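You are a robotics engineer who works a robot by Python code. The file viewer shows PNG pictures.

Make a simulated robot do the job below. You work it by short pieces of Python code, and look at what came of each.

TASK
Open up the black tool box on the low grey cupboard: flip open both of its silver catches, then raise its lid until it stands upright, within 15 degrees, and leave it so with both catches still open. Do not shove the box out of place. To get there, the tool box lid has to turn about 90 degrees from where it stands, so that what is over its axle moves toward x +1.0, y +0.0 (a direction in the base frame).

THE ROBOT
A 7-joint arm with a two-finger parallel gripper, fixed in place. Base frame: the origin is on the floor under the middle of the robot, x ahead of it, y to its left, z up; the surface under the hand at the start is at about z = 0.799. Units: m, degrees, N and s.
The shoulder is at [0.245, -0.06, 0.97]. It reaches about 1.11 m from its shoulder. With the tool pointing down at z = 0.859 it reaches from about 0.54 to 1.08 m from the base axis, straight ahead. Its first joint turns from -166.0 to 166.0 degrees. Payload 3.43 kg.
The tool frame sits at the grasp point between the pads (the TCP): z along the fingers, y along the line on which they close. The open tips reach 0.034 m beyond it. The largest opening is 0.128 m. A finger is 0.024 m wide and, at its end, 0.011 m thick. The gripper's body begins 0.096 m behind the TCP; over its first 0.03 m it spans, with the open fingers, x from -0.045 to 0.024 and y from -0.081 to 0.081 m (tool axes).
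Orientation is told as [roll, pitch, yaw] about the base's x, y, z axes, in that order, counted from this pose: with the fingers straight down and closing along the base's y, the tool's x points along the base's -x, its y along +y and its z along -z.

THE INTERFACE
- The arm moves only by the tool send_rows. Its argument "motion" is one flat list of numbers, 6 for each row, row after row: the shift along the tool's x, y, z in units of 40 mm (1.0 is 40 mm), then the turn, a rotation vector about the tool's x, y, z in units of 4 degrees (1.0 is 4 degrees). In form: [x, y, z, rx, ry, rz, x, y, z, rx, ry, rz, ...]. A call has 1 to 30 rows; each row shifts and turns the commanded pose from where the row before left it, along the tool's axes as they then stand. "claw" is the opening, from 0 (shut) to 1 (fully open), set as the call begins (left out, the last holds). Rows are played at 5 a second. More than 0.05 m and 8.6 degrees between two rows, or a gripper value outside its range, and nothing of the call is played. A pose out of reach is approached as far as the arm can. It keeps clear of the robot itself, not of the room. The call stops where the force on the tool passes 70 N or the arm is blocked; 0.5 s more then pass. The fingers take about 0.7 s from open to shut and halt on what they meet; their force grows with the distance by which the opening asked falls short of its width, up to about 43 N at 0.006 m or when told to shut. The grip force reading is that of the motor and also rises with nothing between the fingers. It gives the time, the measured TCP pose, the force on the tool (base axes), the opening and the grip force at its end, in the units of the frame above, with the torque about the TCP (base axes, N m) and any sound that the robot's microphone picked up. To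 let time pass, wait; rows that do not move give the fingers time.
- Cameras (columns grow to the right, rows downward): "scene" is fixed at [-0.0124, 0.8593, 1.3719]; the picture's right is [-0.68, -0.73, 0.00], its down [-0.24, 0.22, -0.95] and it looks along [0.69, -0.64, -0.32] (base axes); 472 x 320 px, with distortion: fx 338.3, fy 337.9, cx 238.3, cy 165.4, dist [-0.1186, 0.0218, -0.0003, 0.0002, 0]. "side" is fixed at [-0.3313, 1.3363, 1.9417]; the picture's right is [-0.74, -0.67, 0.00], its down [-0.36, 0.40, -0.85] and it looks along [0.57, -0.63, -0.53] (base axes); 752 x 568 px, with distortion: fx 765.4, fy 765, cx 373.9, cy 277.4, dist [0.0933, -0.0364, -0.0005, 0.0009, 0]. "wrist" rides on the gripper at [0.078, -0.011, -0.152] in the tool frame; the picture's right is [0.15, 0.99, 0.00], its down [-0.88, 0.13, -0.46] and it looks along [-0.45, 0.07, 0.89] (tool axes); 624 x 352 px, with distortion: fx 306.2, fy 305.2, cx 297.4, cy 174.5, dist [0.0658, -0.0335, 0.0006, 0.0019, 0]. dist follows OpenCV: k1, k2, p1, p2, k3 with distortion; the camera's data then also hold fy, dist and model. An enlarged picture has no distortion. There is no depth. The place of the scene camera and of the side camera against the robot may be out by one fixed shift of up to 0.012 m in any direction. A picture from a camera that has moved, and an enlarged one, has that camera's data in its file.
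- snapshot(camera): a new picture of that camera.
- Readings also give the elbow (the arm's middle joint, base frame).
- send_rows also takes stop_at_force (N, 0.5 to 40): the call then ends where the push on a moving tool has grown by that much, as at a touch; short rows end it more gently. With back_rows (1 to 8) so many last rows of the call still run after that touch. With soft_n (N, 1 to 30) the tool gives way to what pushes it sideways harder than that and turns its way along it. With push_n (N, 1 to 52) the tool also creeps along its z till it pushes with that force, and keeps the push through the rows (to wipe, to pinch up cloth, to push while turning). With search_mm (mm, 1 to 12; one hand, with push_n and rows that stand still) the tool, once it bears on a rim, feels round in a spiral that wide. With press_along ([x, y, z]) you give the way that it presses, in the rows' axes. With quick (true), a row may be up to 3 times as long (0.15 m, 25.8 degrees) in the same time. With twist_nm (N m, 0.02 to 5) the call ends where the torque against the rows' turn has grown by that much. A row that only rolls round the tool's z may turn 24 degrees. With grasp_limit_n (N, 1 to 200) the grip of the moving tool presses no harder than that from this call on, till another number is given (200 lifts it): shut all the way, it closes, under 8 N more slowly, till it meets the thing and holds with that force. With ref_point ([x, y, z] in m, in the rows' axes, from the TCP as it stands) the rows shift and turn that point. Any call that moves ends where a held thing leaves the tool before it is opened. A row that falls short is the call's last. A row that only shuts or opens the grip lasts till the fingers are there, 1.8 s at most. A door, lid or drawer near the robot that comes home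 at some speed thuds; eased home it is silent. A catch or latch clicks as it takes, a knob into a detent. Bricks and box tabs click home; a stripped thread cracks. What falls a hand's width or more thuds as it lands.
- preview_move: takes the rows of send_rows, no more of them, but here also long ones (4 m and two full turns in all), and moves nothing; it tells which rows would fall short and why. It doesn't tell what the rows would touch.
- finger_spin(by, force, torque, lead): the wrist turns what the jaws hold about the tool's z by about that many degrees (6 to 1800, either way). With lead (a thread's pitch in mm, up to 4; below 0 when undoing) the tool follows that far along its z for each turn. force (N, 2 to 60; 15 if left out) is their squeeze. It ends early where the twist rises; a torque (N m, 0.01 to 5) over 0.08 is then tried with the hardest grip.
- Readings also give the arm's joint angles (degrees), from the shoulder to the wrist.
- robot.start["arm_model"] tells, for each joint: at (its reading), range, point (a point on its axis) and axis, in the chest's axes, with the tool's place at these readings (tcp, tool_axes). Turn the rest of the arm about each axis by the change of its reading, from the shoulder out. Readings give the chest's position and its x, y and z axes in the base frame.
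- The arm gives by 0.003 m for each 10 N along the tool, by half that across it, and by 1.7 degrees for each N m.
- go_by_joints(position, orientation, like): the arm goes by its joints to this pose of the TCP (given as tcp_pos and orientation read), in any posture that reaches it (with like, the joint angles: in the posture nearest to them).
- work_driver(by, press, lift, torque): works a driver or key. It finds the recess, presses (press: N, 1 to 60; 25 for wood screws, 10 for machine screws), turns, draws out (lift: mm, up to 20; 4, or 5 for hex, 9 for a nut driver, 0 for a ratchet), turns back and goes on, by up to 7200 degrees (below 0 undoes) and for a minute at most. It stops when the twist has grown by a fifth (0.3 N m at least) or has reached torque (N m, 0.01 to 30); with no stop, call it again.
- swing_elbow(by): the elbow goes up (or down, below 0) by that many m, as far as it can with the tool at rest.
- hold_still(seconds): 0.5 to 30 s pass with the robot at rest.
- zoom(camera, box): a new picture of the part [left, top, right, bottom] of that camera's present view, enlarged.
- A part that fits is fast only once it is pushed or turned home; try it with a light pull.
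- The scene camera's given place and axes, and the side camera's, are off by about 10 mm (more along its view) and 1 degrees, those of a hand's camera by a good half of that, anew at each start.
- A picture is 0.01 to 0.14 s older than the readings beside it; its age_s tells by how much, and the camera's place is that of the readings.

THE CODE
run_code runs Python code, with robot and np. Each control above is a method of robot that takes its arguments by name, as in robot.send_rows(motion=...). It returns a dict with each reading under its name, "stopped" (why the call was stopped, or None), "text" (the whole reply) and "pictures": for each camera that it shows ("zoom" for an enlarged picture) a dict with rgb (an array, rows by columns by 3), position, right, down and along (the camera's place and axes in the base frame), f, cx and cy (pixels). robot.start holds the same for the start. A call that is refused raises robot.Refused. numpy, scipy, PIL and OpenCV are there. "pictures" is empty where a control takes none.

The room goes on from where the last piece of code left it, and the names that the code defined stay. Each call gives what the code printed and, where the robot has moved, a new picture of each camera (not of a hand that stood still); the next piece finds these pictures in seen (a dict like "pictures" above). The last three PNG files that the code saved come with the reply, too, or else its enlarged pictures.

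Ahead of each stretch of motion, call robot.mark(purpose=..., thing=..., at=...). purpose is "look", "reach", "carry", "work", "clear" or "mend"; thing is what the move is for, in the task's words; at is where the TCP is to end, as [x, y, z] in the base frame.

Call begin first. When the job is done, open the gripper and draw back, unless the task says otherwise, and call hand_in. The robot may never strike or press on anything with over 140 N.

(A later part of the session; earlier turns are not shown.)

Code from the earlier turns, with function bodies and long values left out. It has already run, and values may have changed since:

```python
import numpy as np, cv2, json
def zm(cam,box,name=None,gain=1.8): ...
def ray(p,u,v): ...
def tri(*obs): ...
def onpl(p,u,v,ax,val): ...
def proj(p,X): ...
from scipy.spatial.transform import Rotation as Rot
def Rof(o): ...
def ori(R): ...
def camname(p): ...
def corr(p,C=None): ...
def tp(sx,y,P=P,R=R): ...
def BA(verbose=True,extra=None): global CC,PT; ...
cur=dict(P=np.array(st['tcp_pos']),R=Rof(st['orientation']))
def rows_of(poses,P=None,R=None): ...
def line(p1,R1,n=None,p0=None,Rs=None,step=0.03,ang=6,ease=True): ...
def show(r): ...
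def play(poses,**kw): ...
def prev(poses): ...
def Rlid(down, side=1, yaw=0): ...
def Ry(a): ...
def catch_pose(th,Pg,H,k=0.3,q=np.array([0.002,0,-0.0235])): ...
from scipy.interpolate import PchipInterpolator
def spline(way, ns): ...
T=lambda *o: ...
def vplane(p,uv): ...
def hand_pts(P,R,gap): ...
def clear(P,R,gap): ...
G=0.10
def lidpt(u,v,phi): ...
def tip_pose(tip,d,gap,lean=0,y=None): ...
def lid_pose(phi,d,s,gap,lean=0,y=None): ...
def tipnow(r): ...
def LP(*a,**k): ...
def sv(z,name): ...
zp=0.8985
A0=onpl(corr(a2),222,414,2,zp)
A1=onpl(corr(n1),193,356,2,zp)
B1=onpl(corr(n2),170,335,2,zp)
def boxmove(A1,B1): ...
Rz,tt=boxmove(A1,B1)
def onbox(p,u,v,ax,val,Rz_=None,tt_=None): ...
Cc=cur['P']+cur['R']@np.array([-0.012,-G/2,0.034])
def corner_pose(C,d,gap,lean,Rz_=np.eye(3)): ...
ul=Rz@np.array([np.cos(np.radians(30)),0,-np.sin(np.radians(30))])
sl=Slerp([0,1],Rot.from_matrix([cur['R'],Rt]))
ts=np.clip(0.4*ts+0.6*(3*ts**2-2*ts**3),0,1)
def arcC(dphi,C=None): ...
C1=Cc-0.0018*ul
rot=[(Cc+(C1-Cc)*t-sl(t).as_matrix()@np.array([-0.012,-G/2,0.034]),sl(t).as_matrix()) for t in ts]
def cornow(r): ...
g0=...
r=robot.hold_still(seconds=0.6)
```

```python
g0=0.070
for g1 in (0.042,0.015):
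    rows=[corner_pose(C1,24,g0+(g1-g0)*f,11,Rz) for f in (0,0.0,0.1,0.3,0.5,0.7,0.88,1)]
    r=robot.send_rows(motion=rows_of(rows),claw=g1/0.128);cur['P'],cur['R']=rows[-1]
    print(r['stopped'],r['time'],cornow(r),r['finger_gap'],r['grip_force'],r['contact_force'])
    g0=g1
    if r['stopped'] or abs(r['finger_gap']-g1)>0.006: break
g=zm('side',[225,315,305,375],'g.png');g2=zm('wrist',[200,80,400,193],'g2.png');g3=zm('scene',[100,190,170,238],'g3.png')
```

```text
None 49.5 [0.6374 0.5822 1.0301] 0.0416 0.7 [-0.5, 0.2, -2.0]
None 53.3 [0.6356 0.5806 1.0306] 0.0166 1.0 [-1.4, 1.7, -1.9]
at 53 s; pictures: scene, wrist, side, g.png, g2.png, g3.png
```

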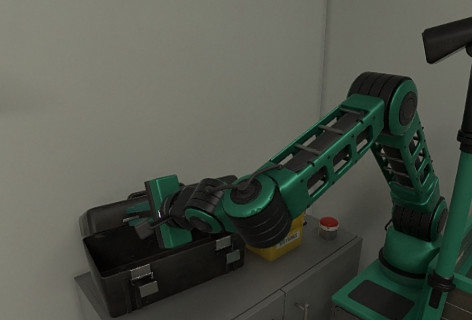

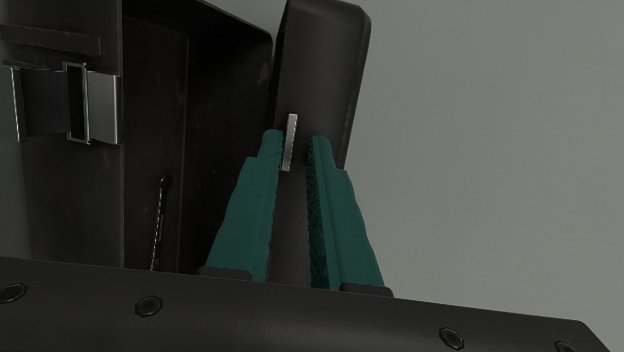

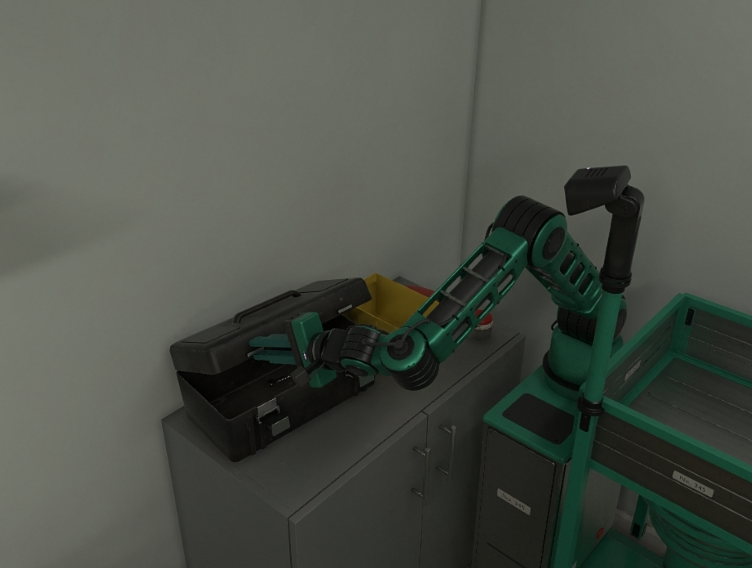

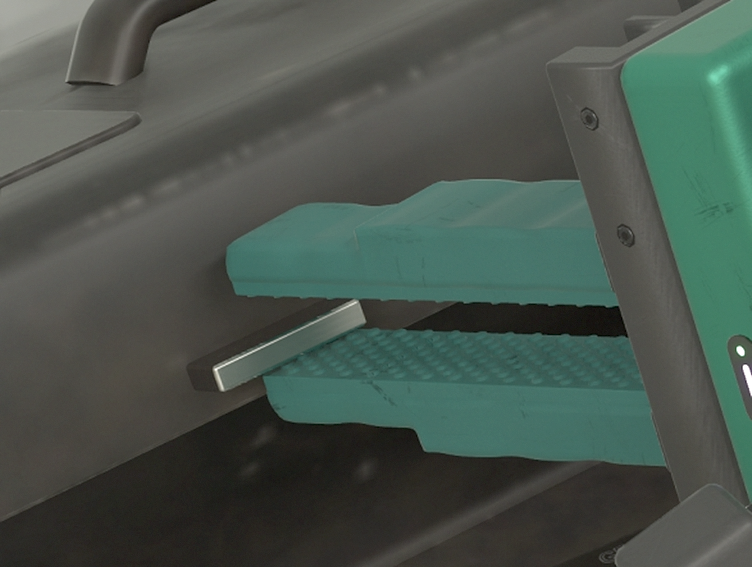

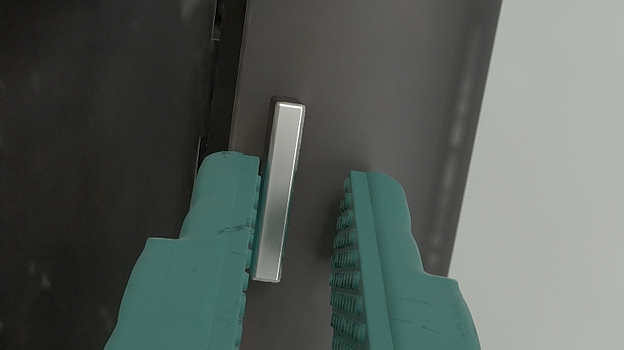

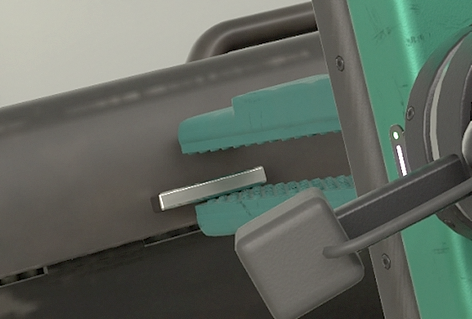

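```python
rows=[corner_pose(C1,24+4.5*f,0.015+(0.0055-0.015)*f,11,Rz) for f in (0.2,0.5,0.8,1)]
r=play(rows+[rows[-1]]*3,claw=0,grasp_limit_n=30);print(cornow(r))
g=zm('side',[225,315,305,375],'g.png');g2=zm('wrist',[200,80,400,193],'g2.png');n1b=zm('side',[240,385,310,438],'n1.png')
```

```text
time: 55.0
tcp_pos: [0.6066, 0.5899, 1.0492]
orientation: [62.3, 5.3, -86.9]
contact_force: [0.0, 0.6, -0.2]
mean force: [-1.08, 0.7, -0.17]
moment: [0.02, -0.02, -0.03]
finger_gap: 0.0058
grip_force: 25.8
joint angles: [-88.5, 37.1, -4.3, 82.9, 65.4, 19.9, 127.8]
elbow: [0.2523, 0.2496, 1.3081]
joints allow a turn about the tool's z of: [50.0, -160.0]
chest position: [0.2598, -0.0001, 0.9672]
chest axes: [[0.9999, 0.0, -0.0137], [0.0, 1.0, -0.0001], [0.0137, 0.0001, 0.9999]]
[0.6359 0.5812 1.0298]
at 55 s; pictures: scene, wrist, side, g.png, g2.png, n1.png
```

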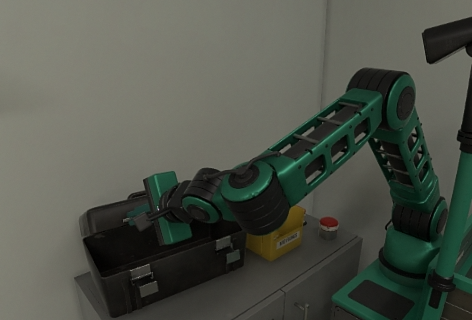

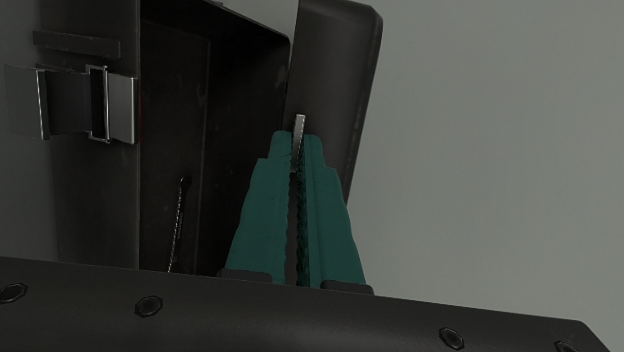

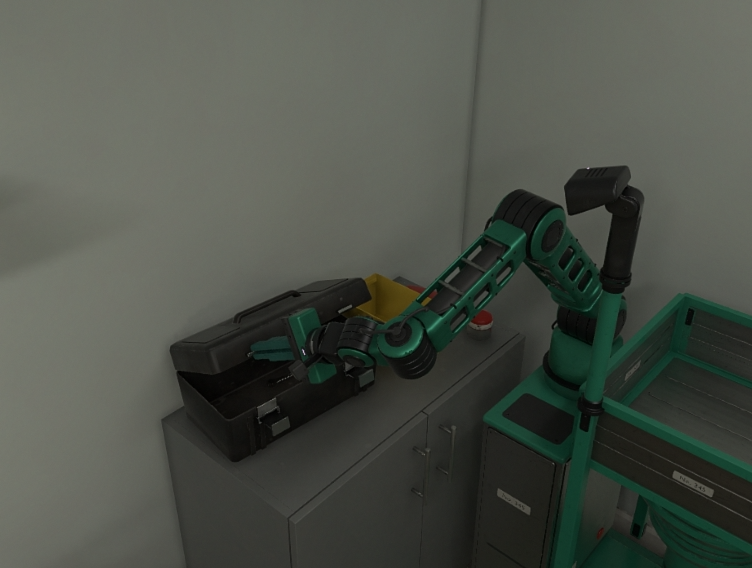

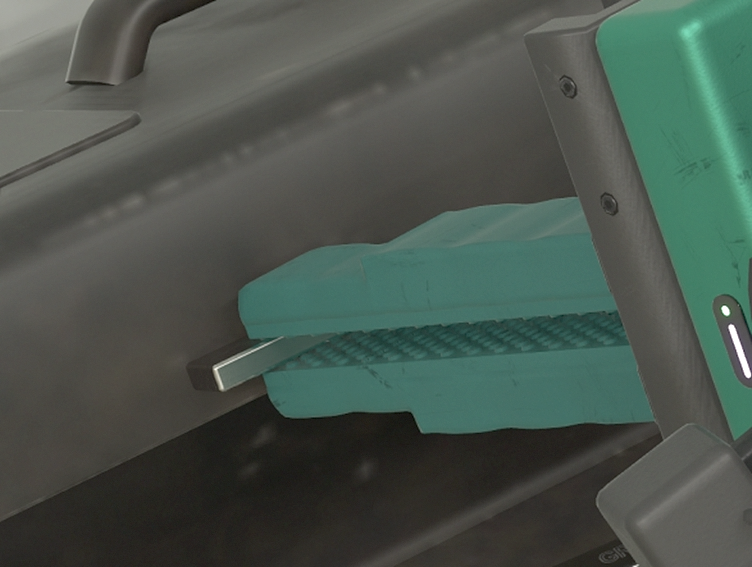

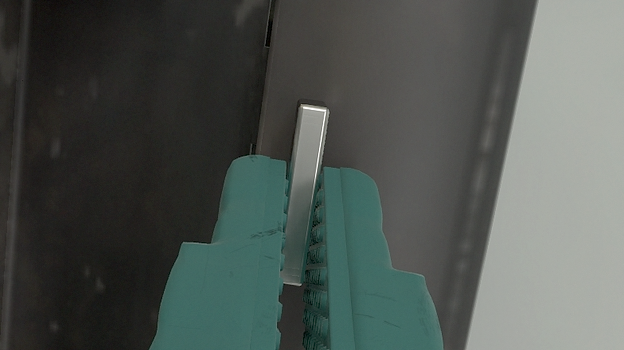

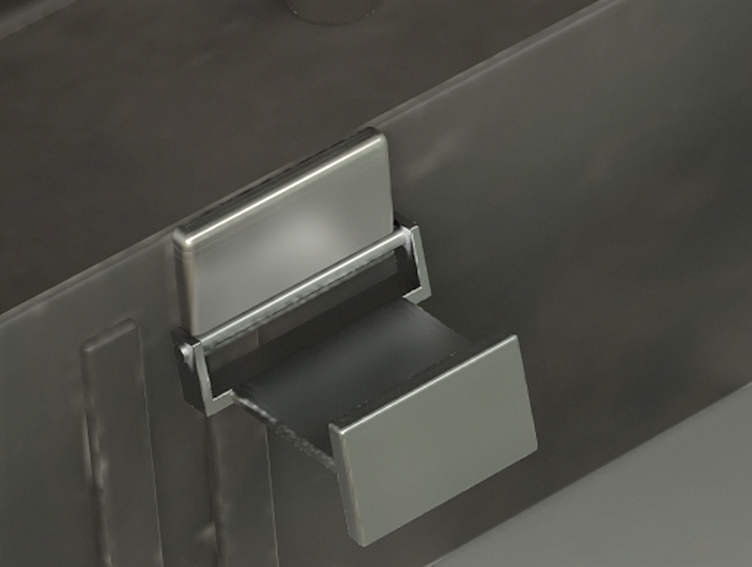

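```python
A1b=onpl(corr(n1b),184,351,2,zp);print(A1b-A1)
Rz,tt=boxmove(A1b,B1+0.47*(A1b-A1))
piv=np.r_[np.linalg.solve((np.eye(3)-Rz)[:2,:2],tt[:2]),0];ang=Rot.from_matrix(Rz).as_rotvec()[2]
p0,Rs=cur['P'].copy(),cur['R'].copy()
ts=np.arange(1,11)/10;ts=0.5*ts+0.5*(3*ts**2-2*ts**3)
rows=[]
for t in ts:
    M=Rot.from_euler('z',-ang*t).as_matrix();rows.append((piv+M@(p0-piv),M@Rs))
robot.mark(purpose='mend',thing='tool box: draw it back to its place',at=[float(x) for x in rows[-1][0]])
r=play(rows,stop_at_force=12);print(cornow(r))
g=zm('side',[240,320,320,380],'g.png');n1b=zm('side',[255,385,330,442],'n1.png');n2b=zm('side',[170,280,400,480],'n2.png');n4=zm('scene',[70,180,270,320])
```

```text
[0.0023 0.0002 0.    ]
yaw -6.69 centre shift [ 0.0315 -0.0025  0.    ]
time: 57.5
tcp_pos: [0.5649, 0.5803, 1.0481]
orientation: [62.5, 5.2, -80.0]
contact_force: [2.0, 0.6, -0.9]
moment: [0.01, -0.08, 0.03]
finger_gap: 0.006
grip_force: 25.9
joint angles: [-89.9, 31.8, -1.1, 92.6, 63.4, 14.9, 130.6]
elbow: [0.2471, 0.2154, 1.3336]
joints allow a turn about the tool's z of: [40.0, -10.0]
chest position: [0.2599, -0.0001, 0.9671]
chest axes: [[0.9999, 0.0, -0.0138], [0.0, 1.0, -0.0001], [0.0138, 0.0001, 0.9999]]
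[0.595  0.5752 1.0287]
at 58 s; pictures: scene, wrist, side, g.png, n1.png, n2.png
```

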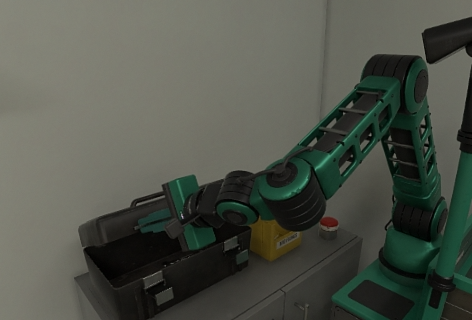

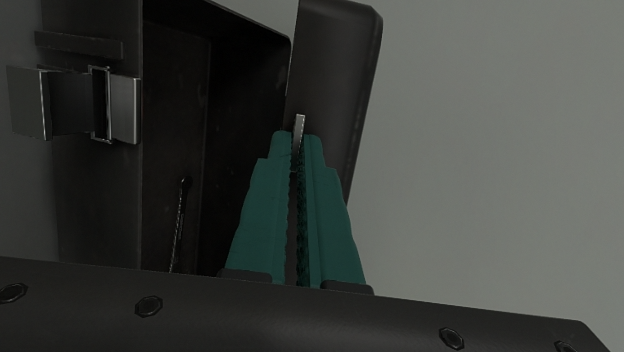

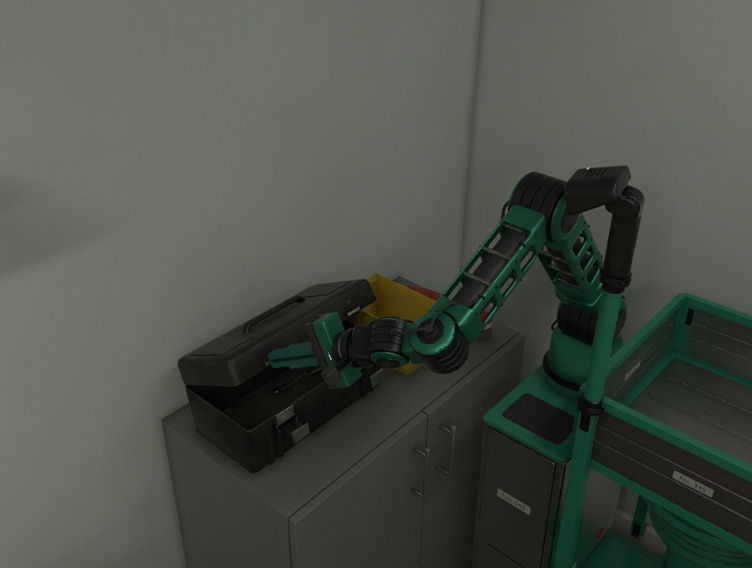

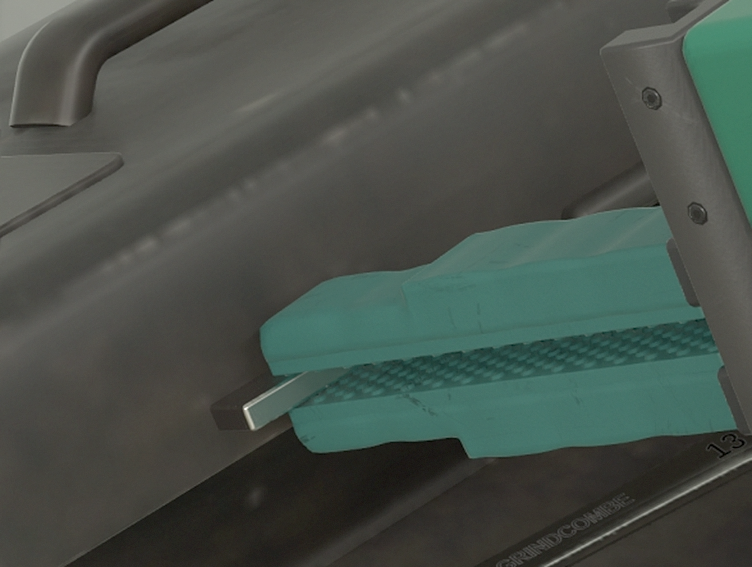

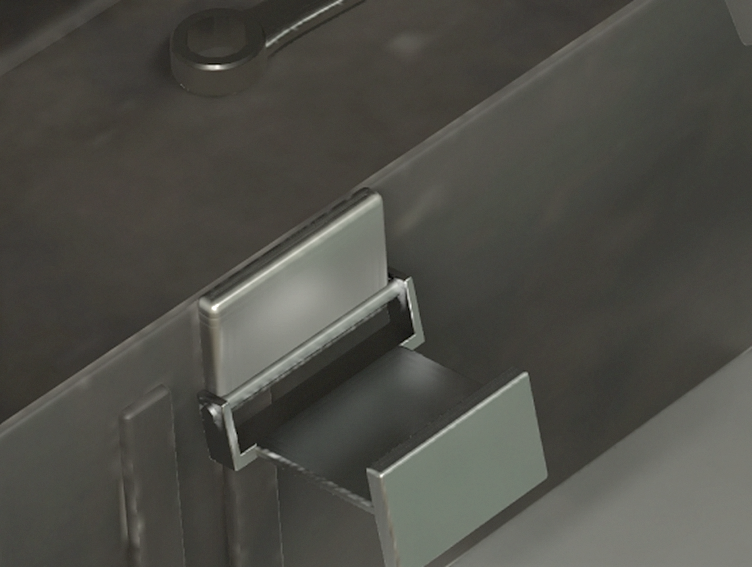

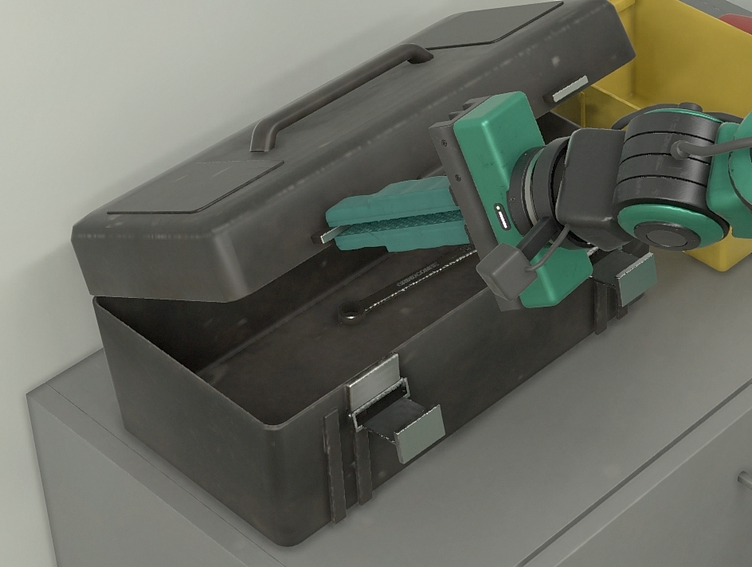

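```python
print('pin A off by',onpl(corr(n1b),210,410,2,zp)-A0)
Cb=cur['P']+cur['R']@np.array([-0.012,-0.0055/2,0.034]);Hf=np.array([0.776,Cb[1],0.926]);ph0=28.5
print(Cb,np.degrees(Rot.from_matrix(cur['R'].T@corner_pose(Cb,28.5,0.0055,11)[1]).magnitude()))
dfun=PchipInterpolator([28.5,45,60,70,80,90,100],[28.5,45,60,67.5,73,77,81])
lfun=PchipInterpolator([28.5,55,70,80,90,100],[11,11,13,16.5,20,23])
def AP(ph): return corner_pose(arcC(ph-ph0),float(dfun(ph)),0.0055,float(lfun(ph)))
phs=[30,32.5,35.5,39,42.5,46,49.5,53,56.5,60,63,65.5]
full=[AP(p) for p in phs+[70,75,80,85,90]]
full.append((full[-1][0]+[-0.003,-0.008,0.022],full[-1][1]))
pv=robot.preview_move(motion=rows_of(full))['text'];print(pv)
print('hand max x',hand_pts(*AP(90),0.02)[:,0].max())
if pv.startswith('every'):
    robot.mark(purpose='work',thing='tool box lid',at=[float(x) for x in AP(90)[0]])
    r=play([AP(p) for p in phs],stop_at_force=12);print(cornow(r),arcC(phs[-1]-ph0))
    g=zm('side',[200,250,300,325],'g.png');n1b=zm('side',[255,385,330,442],'n1.png');n2b=zm('side',[130,220,440,480],'n2.png')
```

```text
pin A off by [0.0026 0.0008 0.    ]
[0.59360631 0.57542846 1.03101194] 0.3056120563337891
every row is in reach
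hand max x 0.8379179540923262
time: 64.4
tcp_pos: [0.6794, 0.5803, 1.1546]
orientation: [26.5, 10.8, -84.5]
contact_force: [1.0, 2.2, -4.7]
moment: [-0.23, 0.14, 0.02]
finger_gap: 0.006
grip_force: 26.1
joint angles: [-67.7, 32.5, -0.7, 56.3, 42.4, 62.0, 111.5]
elbow: [0.3517, 0.1975, 1.3316]
joints allow a turn about the tool's z of: [100.0, -360.0]
chest position: [0.26, -0.0001, 0.9671]
chest axes: [[0.9999, 0.0, -0.0138], [0.0, 1.0, -0.0001], [0.0138, 0.0001, 0.9999]]
[0.6924 0.5757 1.1211] [0.69353169 0.57542846 1.11963353]
at 64 s; pictures: scene, wrist, side, g.png, n1.png, n2.png
```

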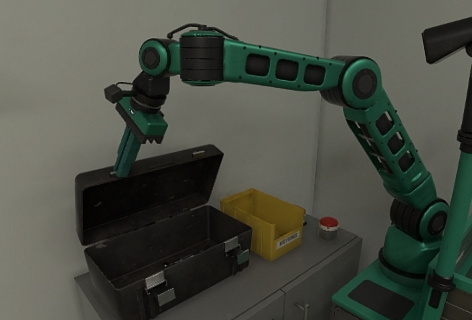

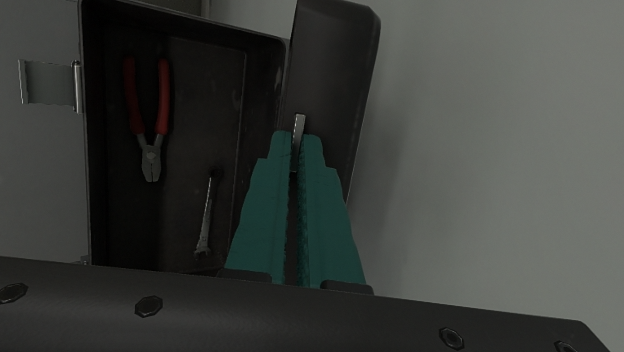

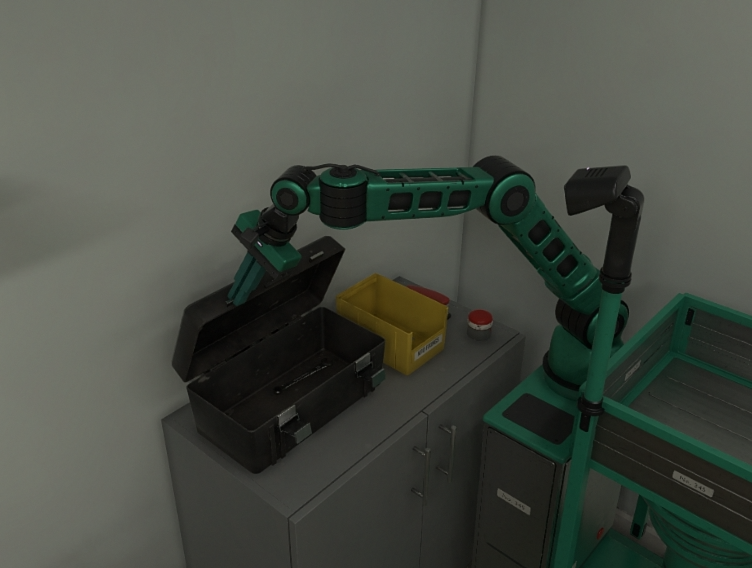

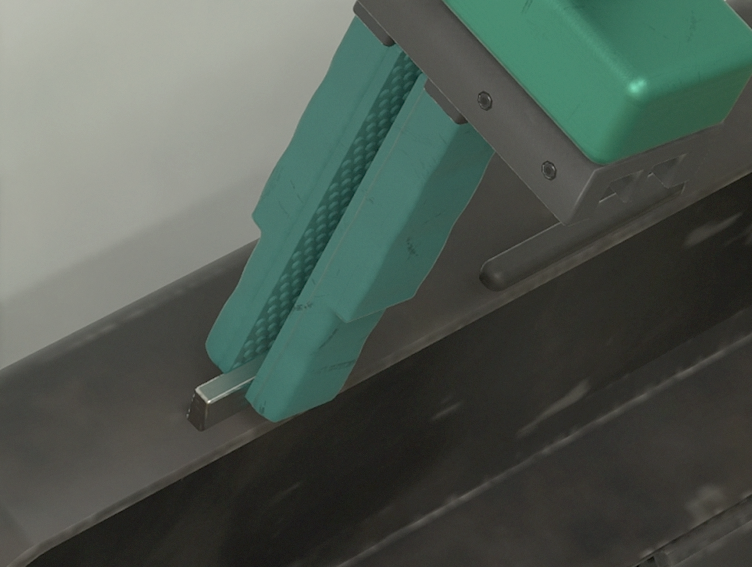

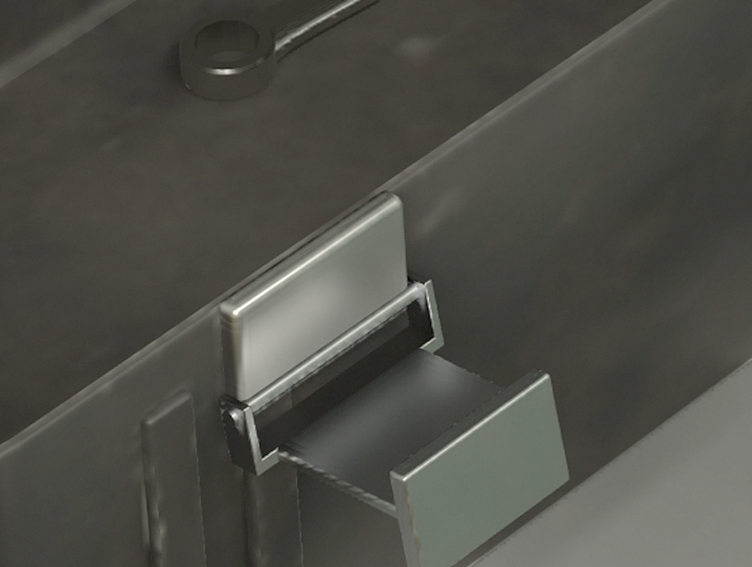

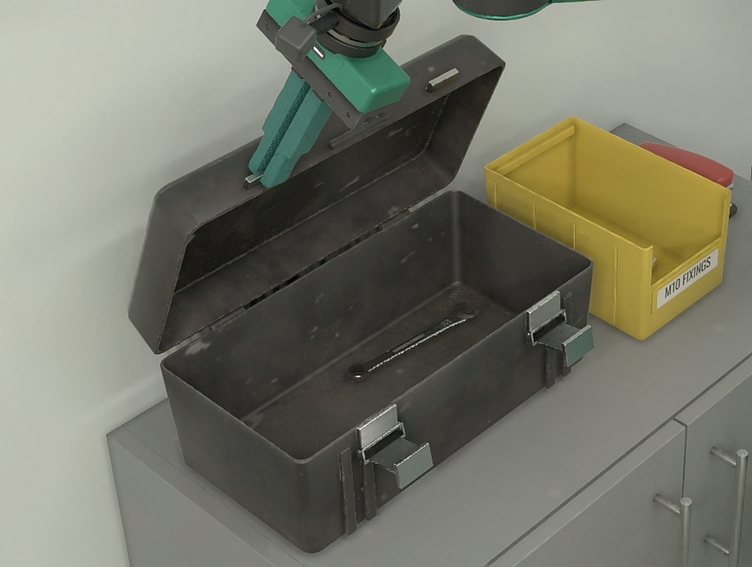

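```python
def AP2(ph):
    p,Rr=AP(ph);f=min(1,(ph-65.5)/10)
    return p+f*np.array([0.0006,0,-0.0014]),Rr
r=play([AP2(p) for p in (68,71,74,77,80,82.5,85,87,89)],stop_at_force=6);print(cornow(r))
g=zm('side',[180,240,280,315],'g.png');n1b=zm('side',[255,385,330,442],'n1.png');n2b=zm('side',[130,220,440,480],'n2.png')
```

```text
time: 68.7
tcp_pos: [0.7723, 0.5749, 1.1725]
orientation: [14.5, 19.4, -85.1]
contact_force: [-0.5, -2.0, -3.8]
moment: [-0.06, 0.39, -0.1]
finger_gap: 0.0076
grip_force: 28.0
joint angles: [-51.5, 42.4, 8.4, 33.6, 30.7, 78.1, 112.6]
elbow: [0.4518, 0.2096, 1.2761]
joints allow a turn about the tool's z of: [70.0, -350.0]
chest position: [0.26, -0.0002, 0.9671]
chest axes: [[0.9999, 0.0, -0.0139], [0.0, 1.0, -0.0001], [0.0139, 0.0001, 0.9999]]
[0.7771 0.5752 1.1366]
at 69 s; pictures: scene, wrist, side, g.png, n1.png, n2.png
```

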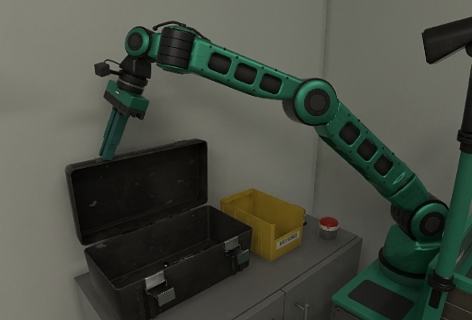

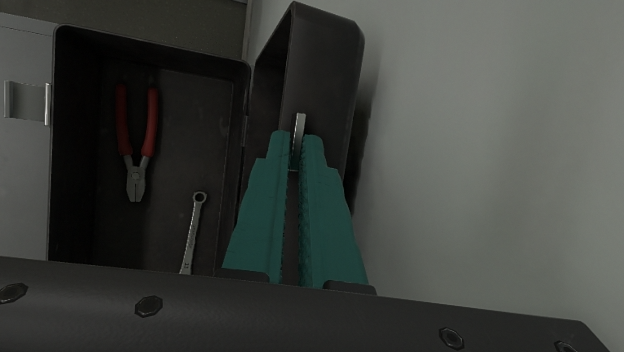

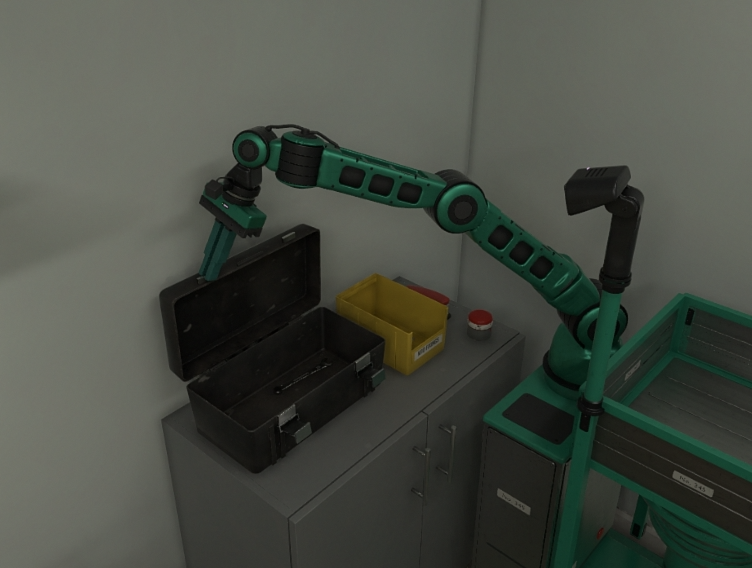

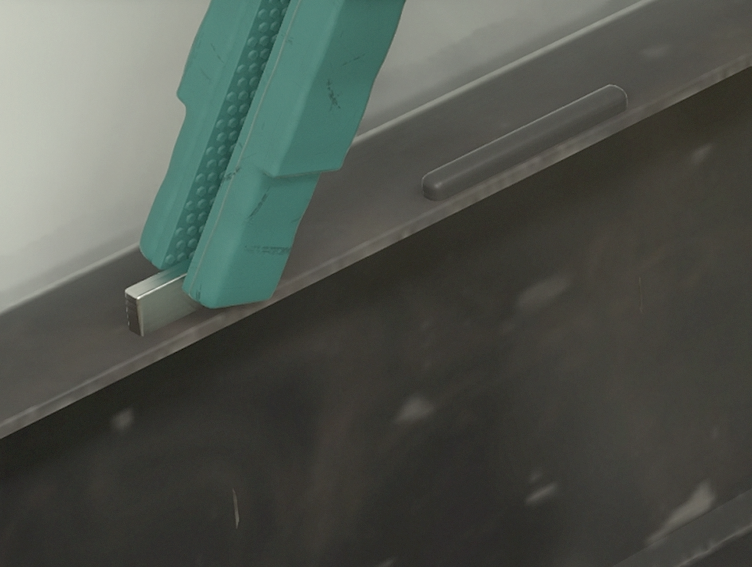

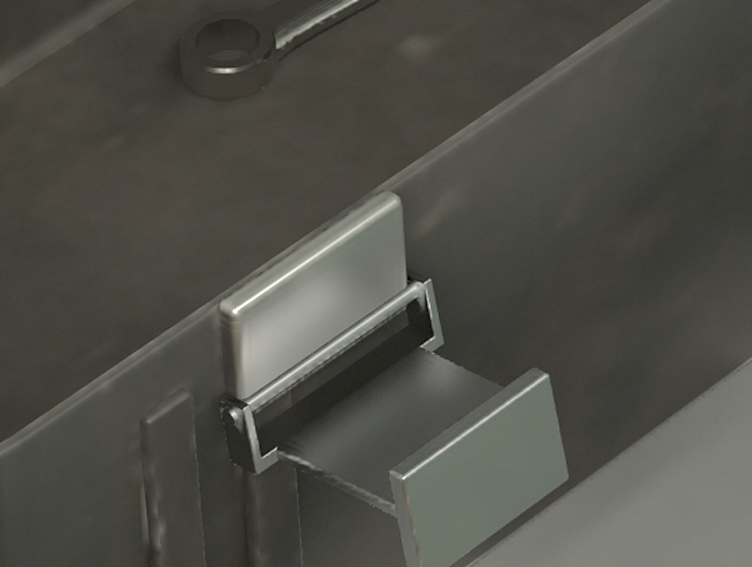

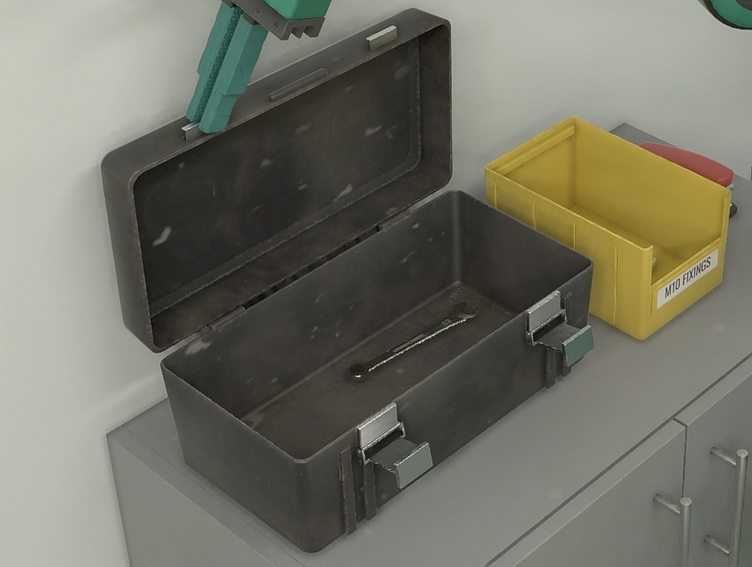

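```python
print('keeper',onpl(corr(g),137,297,1,0.6107))
robot.mark(purpose='clear',thing='tool box lid',at=[0.62,0.50,1.24])
r=play([(cur['P'],cur['R'])]*4,claw=0.024/0.128,grasp_limit_n=200);print(cornow(r))
g=zm('side',[180,240,280,315],'g.png');g2=zm('wrist',[220,70,420,183],'g2.png');g3=zm('scene',[50,120,230,260],'g3.png')
```

```text
keeper [0.7789 0.6107 1.1453]
time: 70.9
tcp_pos: [0.772, 0.5744, 1.1727]
orientation: [14.8, 18.9, -85.1]
contact_force: [0.8, -0.3, 0.3]
mean force: [0.07, -0.5, -0.72]
moment: [0.05, -0.01, 0.03]
finger_gap: 0.0248
grip_force: 0.5
joint angles: [-51.9, 42.3, 7.6, 33.6, 30.7, 78.2, 112.5]
elbow: [0.4486, 0.2087, 1.2796]
joints allow a turn about the tool's z of: [70.0, -350.0]
chest position: [0.2599, -0.0002, 0.9671]
chest axes: [[0.9999, 0.0, -0.0137], [0.0, 1.0, 0.0], [0.0137, 0.0, 0.9999]]
[0.7687 0.5744 1.1347]
at 71 s; pictures: scene, wrist, side, g.png, g2.png, g3.png
```

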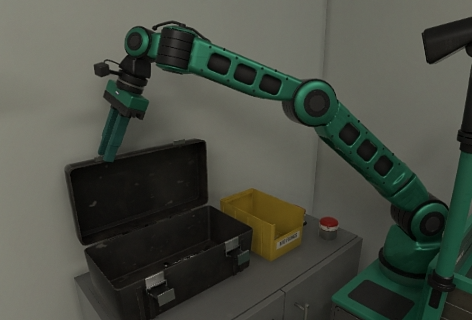

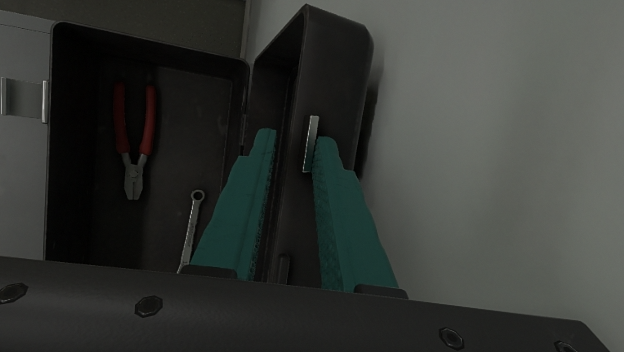

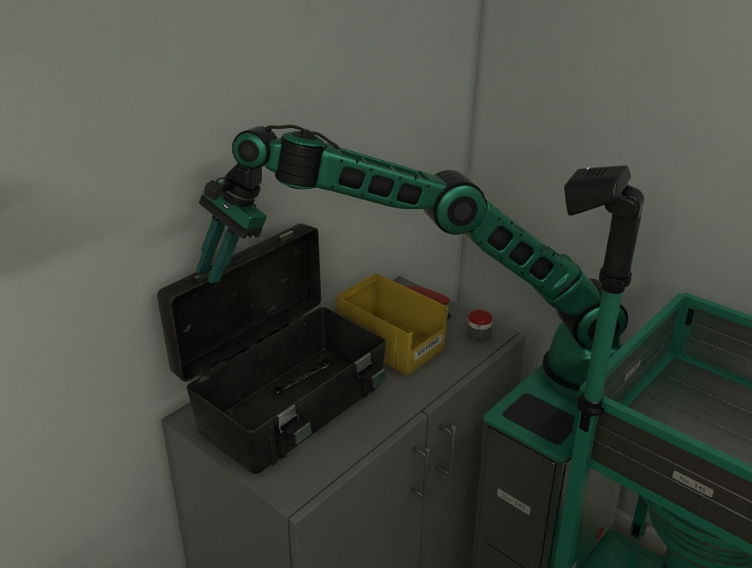

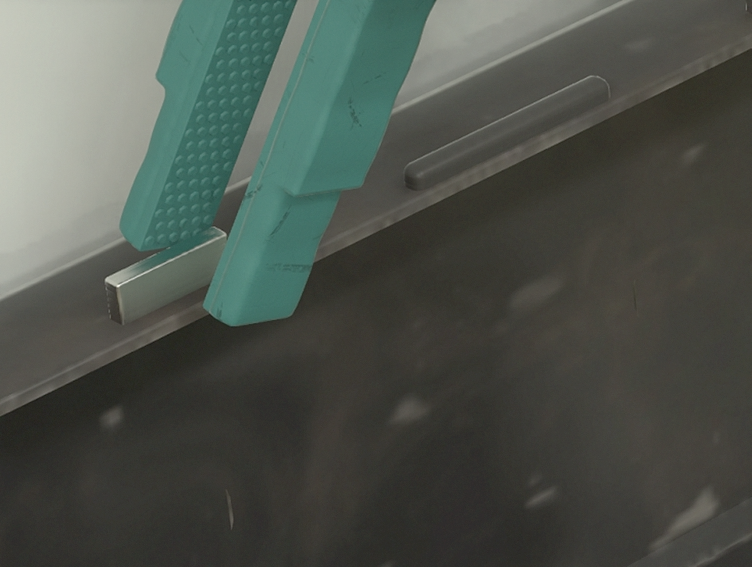

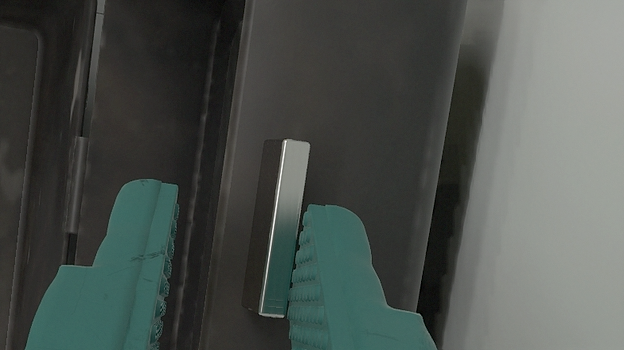

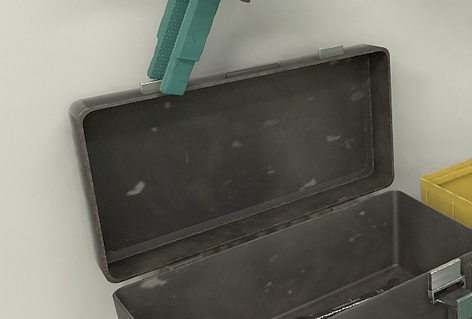

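```python
print('keeper',onpl(corr(g),117,287,1,0.6107))
gp=0.0248;qf=np.array([-0.012,gp/2,0.034])
Cf=cur['P']+cur['R']@qf;print(Cf,np.array(r['tcp_pos'])+Rof(r['orientation'])@qf)
H2=np.array([0.774,Cf[1],0.926])
def FP(dp):
    Rr=Rlid(float(dfun(89))-1.1*dp,1)@Ry(float(lfun(89)))
    return H2+Ry(dp)@(Cf-H2)-Rr@qf,Rr
r=play([FP(x) for x in (0.4,0.9,1.4,1.9,2.4,2.9,3.3)],stop_at_force=5);print(np.array(r['tcp_pos'])+Rof(r['orientation'])@qf)
g=zm('side',[180,240,280,315],'g.png');g2=zm('wrist',[220,70,420,183],'g2.png');g3=zm('scene',[50,120,230,260],'g3.png')
```

```text
keeper [0.7875 0.6107 1.1447]
[0.79292069 0.57542846 1.13856726] [0.79274609 0.57444099 1.14071003]
time: 72.8
tcp_pos: [0.7799, 0.5729, 1.1683]
orientation: [18.4, 18.8, -83.9]
contact_force: [-0.2, -0.6, 0.3]
moment: [0.04, -0.01, 0.02]
finger_gap: 0.0248
grip_force: 0.0
joint angles: [-51.8, 41.0, 8.2, 37.3, 31.9, 73.0, 110.7]
elbow: [0.4437, 0.2015, 1.2876]
joints allow a turn about the tool's z of: [80.0, -350.0]
chest position: [0.2599, -0.0002, 0.9672]
chest axes: [[0.9999, 0.0, -0.0137], [0.0, 1.0, 0.0], [0.0137, 0.0, 0.9999]]
[0.80250711 0.57307905 1.13759745]
at 73 s; pictures: scene, wrist, side, g.png, g2.png, g3.png
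```

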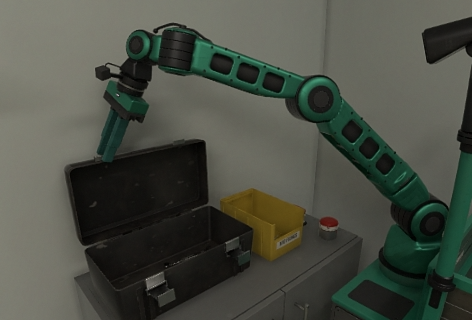

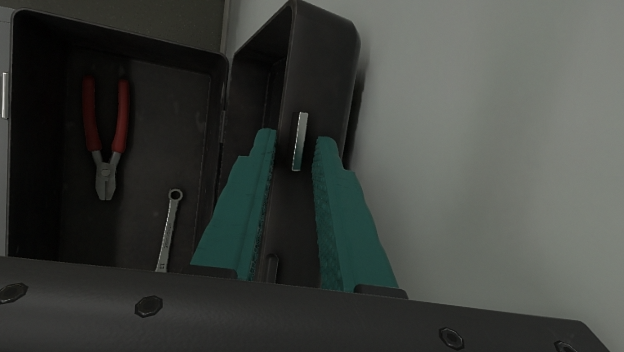

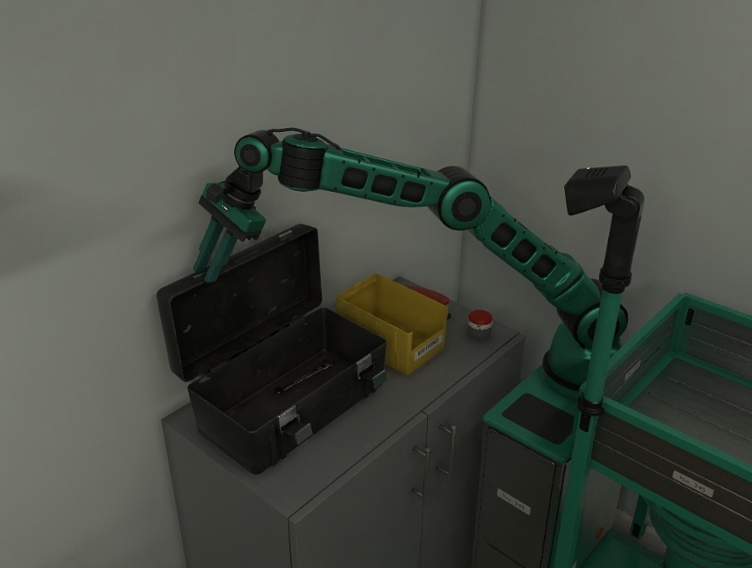

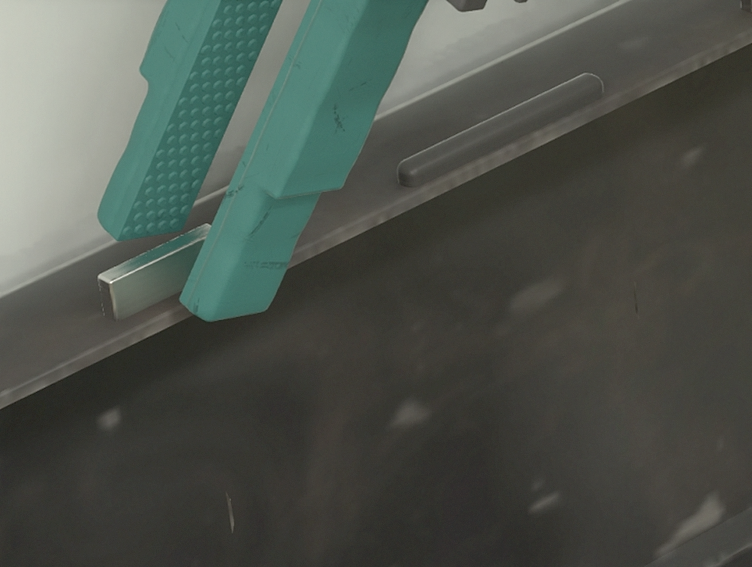

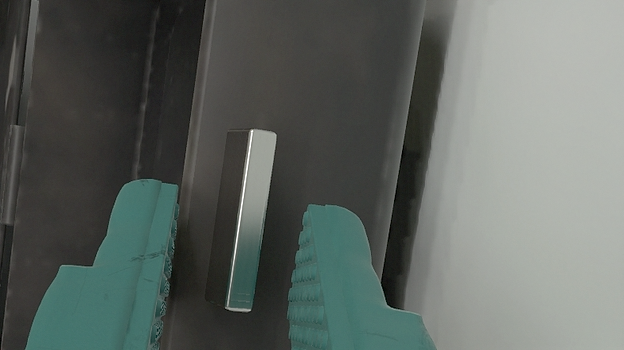

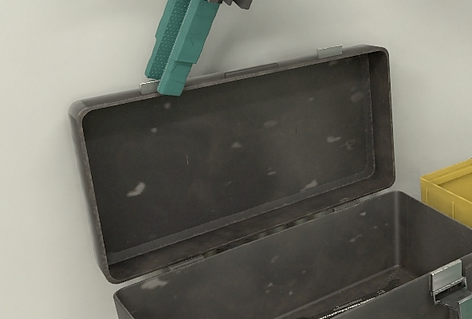

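```python
p0,Rs=cur['P'].copy(),cur['R'].copy()
path=spline([(p0+[-0.005,-0.012,0.030],Rs),([0.64,0.50,1.25],Rs)],[4,7])
pv=robot.preview_move(motion=rows_of(path))['text'];print(pv)
if pv.startswith('every'):
    robot.mark(purpose='clear',thing='tool box lid',at=[0.64,0.50,1.25])
    r=play(path[:6])
    r=play(path[6:],claw=1)
    q1=zm('side',[130,220,440,480],'q1.png');q2=zm('side',[255,385,330,442],'q2.png');q3=zm('side',[335,335,400,384],'q3.png');q4=zm('side',[180,240,280,315]);q5=zm('scene',[50,120,320,320])
```

```text
every row is in reach
time: 74.5
tcp_pos: [0.759, 0.5508, 1.2133]
orientation: [18.5, 18.8, -83.9]
contact_force: [0.1, 0.1, 0.7]
moment: [0.02, 0.04, -0.01]
finger_gap: 0.0245
grip_force: 0.0
joint angles: [-52.7, 36.5, 6.4, 38.8, 32.9, 76.2, 109.9]
elbow: [0.4271, 0.1847, 1.3089]
joints allow a turn about the tool's z of: [80.0, -360.0]
chest position: [0.2599, -0.0002, 0.9671]
chest axes: [[0.9999, 0.0, -0.0137], [0.0, 1.0, 0.0], [0.0137, 0.0, 0.9999]]
time: 76.9
tcp_pos: [0.6371, 0.4989, 1.2501]
orientation: [18.5, 19.2, -84.0]
contact_force: [0.3, 0.0, -0.2]
moment: [0.01, 0.0, -0.02]
finger_gap: 0.1281
grip_force: 0.0
joint angles: [-50.9, 18.1, 18.1, 64.4, 38.2, 67.9, 114.7]
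elbow: [0.3451, 0.087, 1.3928]
joints allow a turn about the tool's z of: [90.0, -360.0]
chest position: [0.2598, -0.0002, 0.9672]
chest axes: [[0.9999, 0.0, -0.0137], [0.0, 1.0, 0.0], [0.0137, 0.0, 0.9999]]
at 77 s; pictures: scene, wrist, side, q1.png, q2.png, q3.png
```

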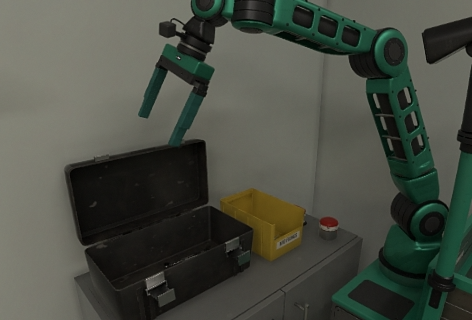

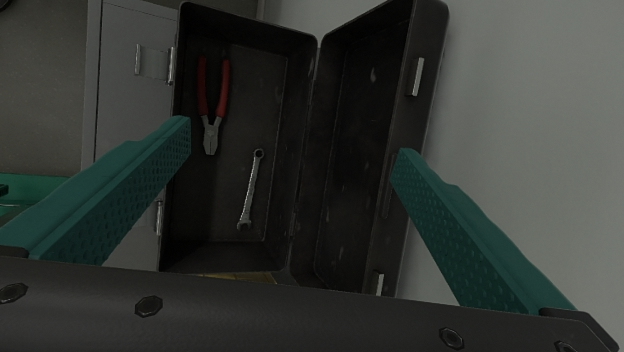

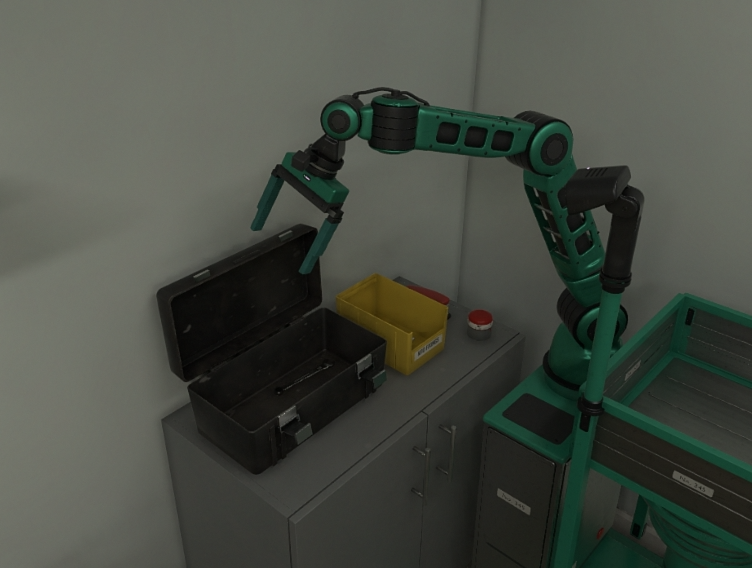

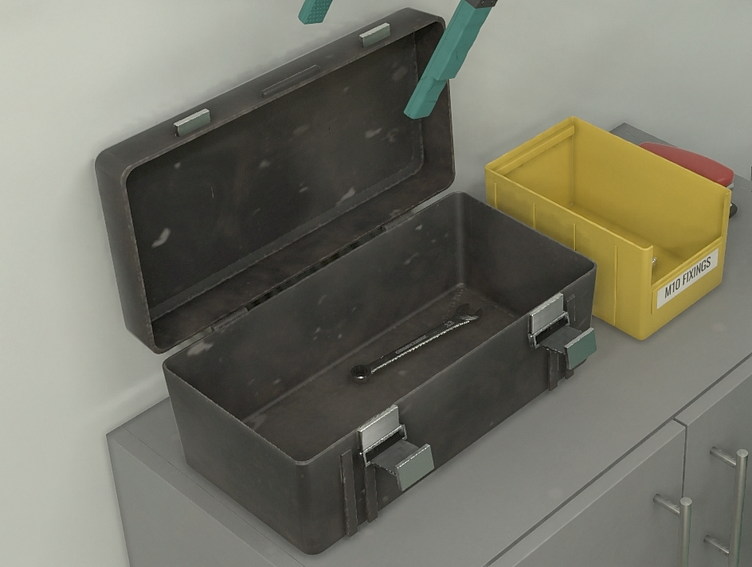

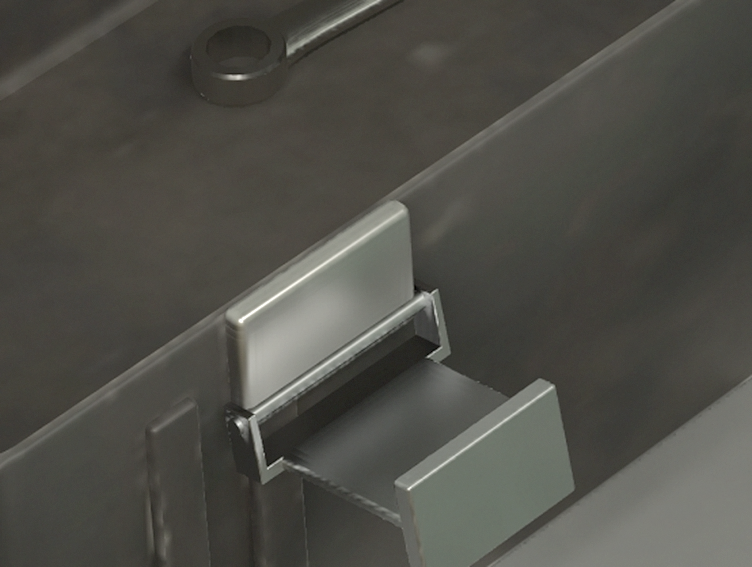

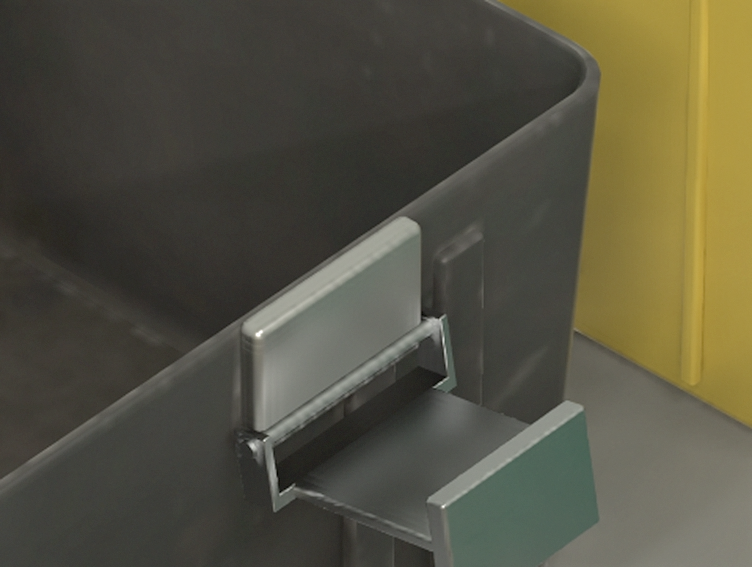

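```python
A2=onpl(corr(q2),236,426,2,zp);B2=onpl(corr(q3),249,448,2,zp)
Rz,tt=boxmove(A2,B2)
K=onbox(q1,179,126,1,0.6107);print(K)
print('lid angle',np.degrees(np.arctan2(K[2]-0.925,0.776-K[0])-np.arctan2(0.9293-0.925,0.776-0.557)))
print('ledge px now vs before drawing back',proj(corr(g),Rz@K+tt),(110,283))
```

```text
yaw 0.1 centre shift [-0.0044  0.0003  0.    ]
[0.7917 0.6107 1.1462]
lid angle 92.93500409627583
ledge px now vs before drawing back [115.37753421 283.61667454] (110, 283)
at 77 s; pictures: none, as the robot has not moved
```

Request:
hand_in()

```text
Handed in.
```

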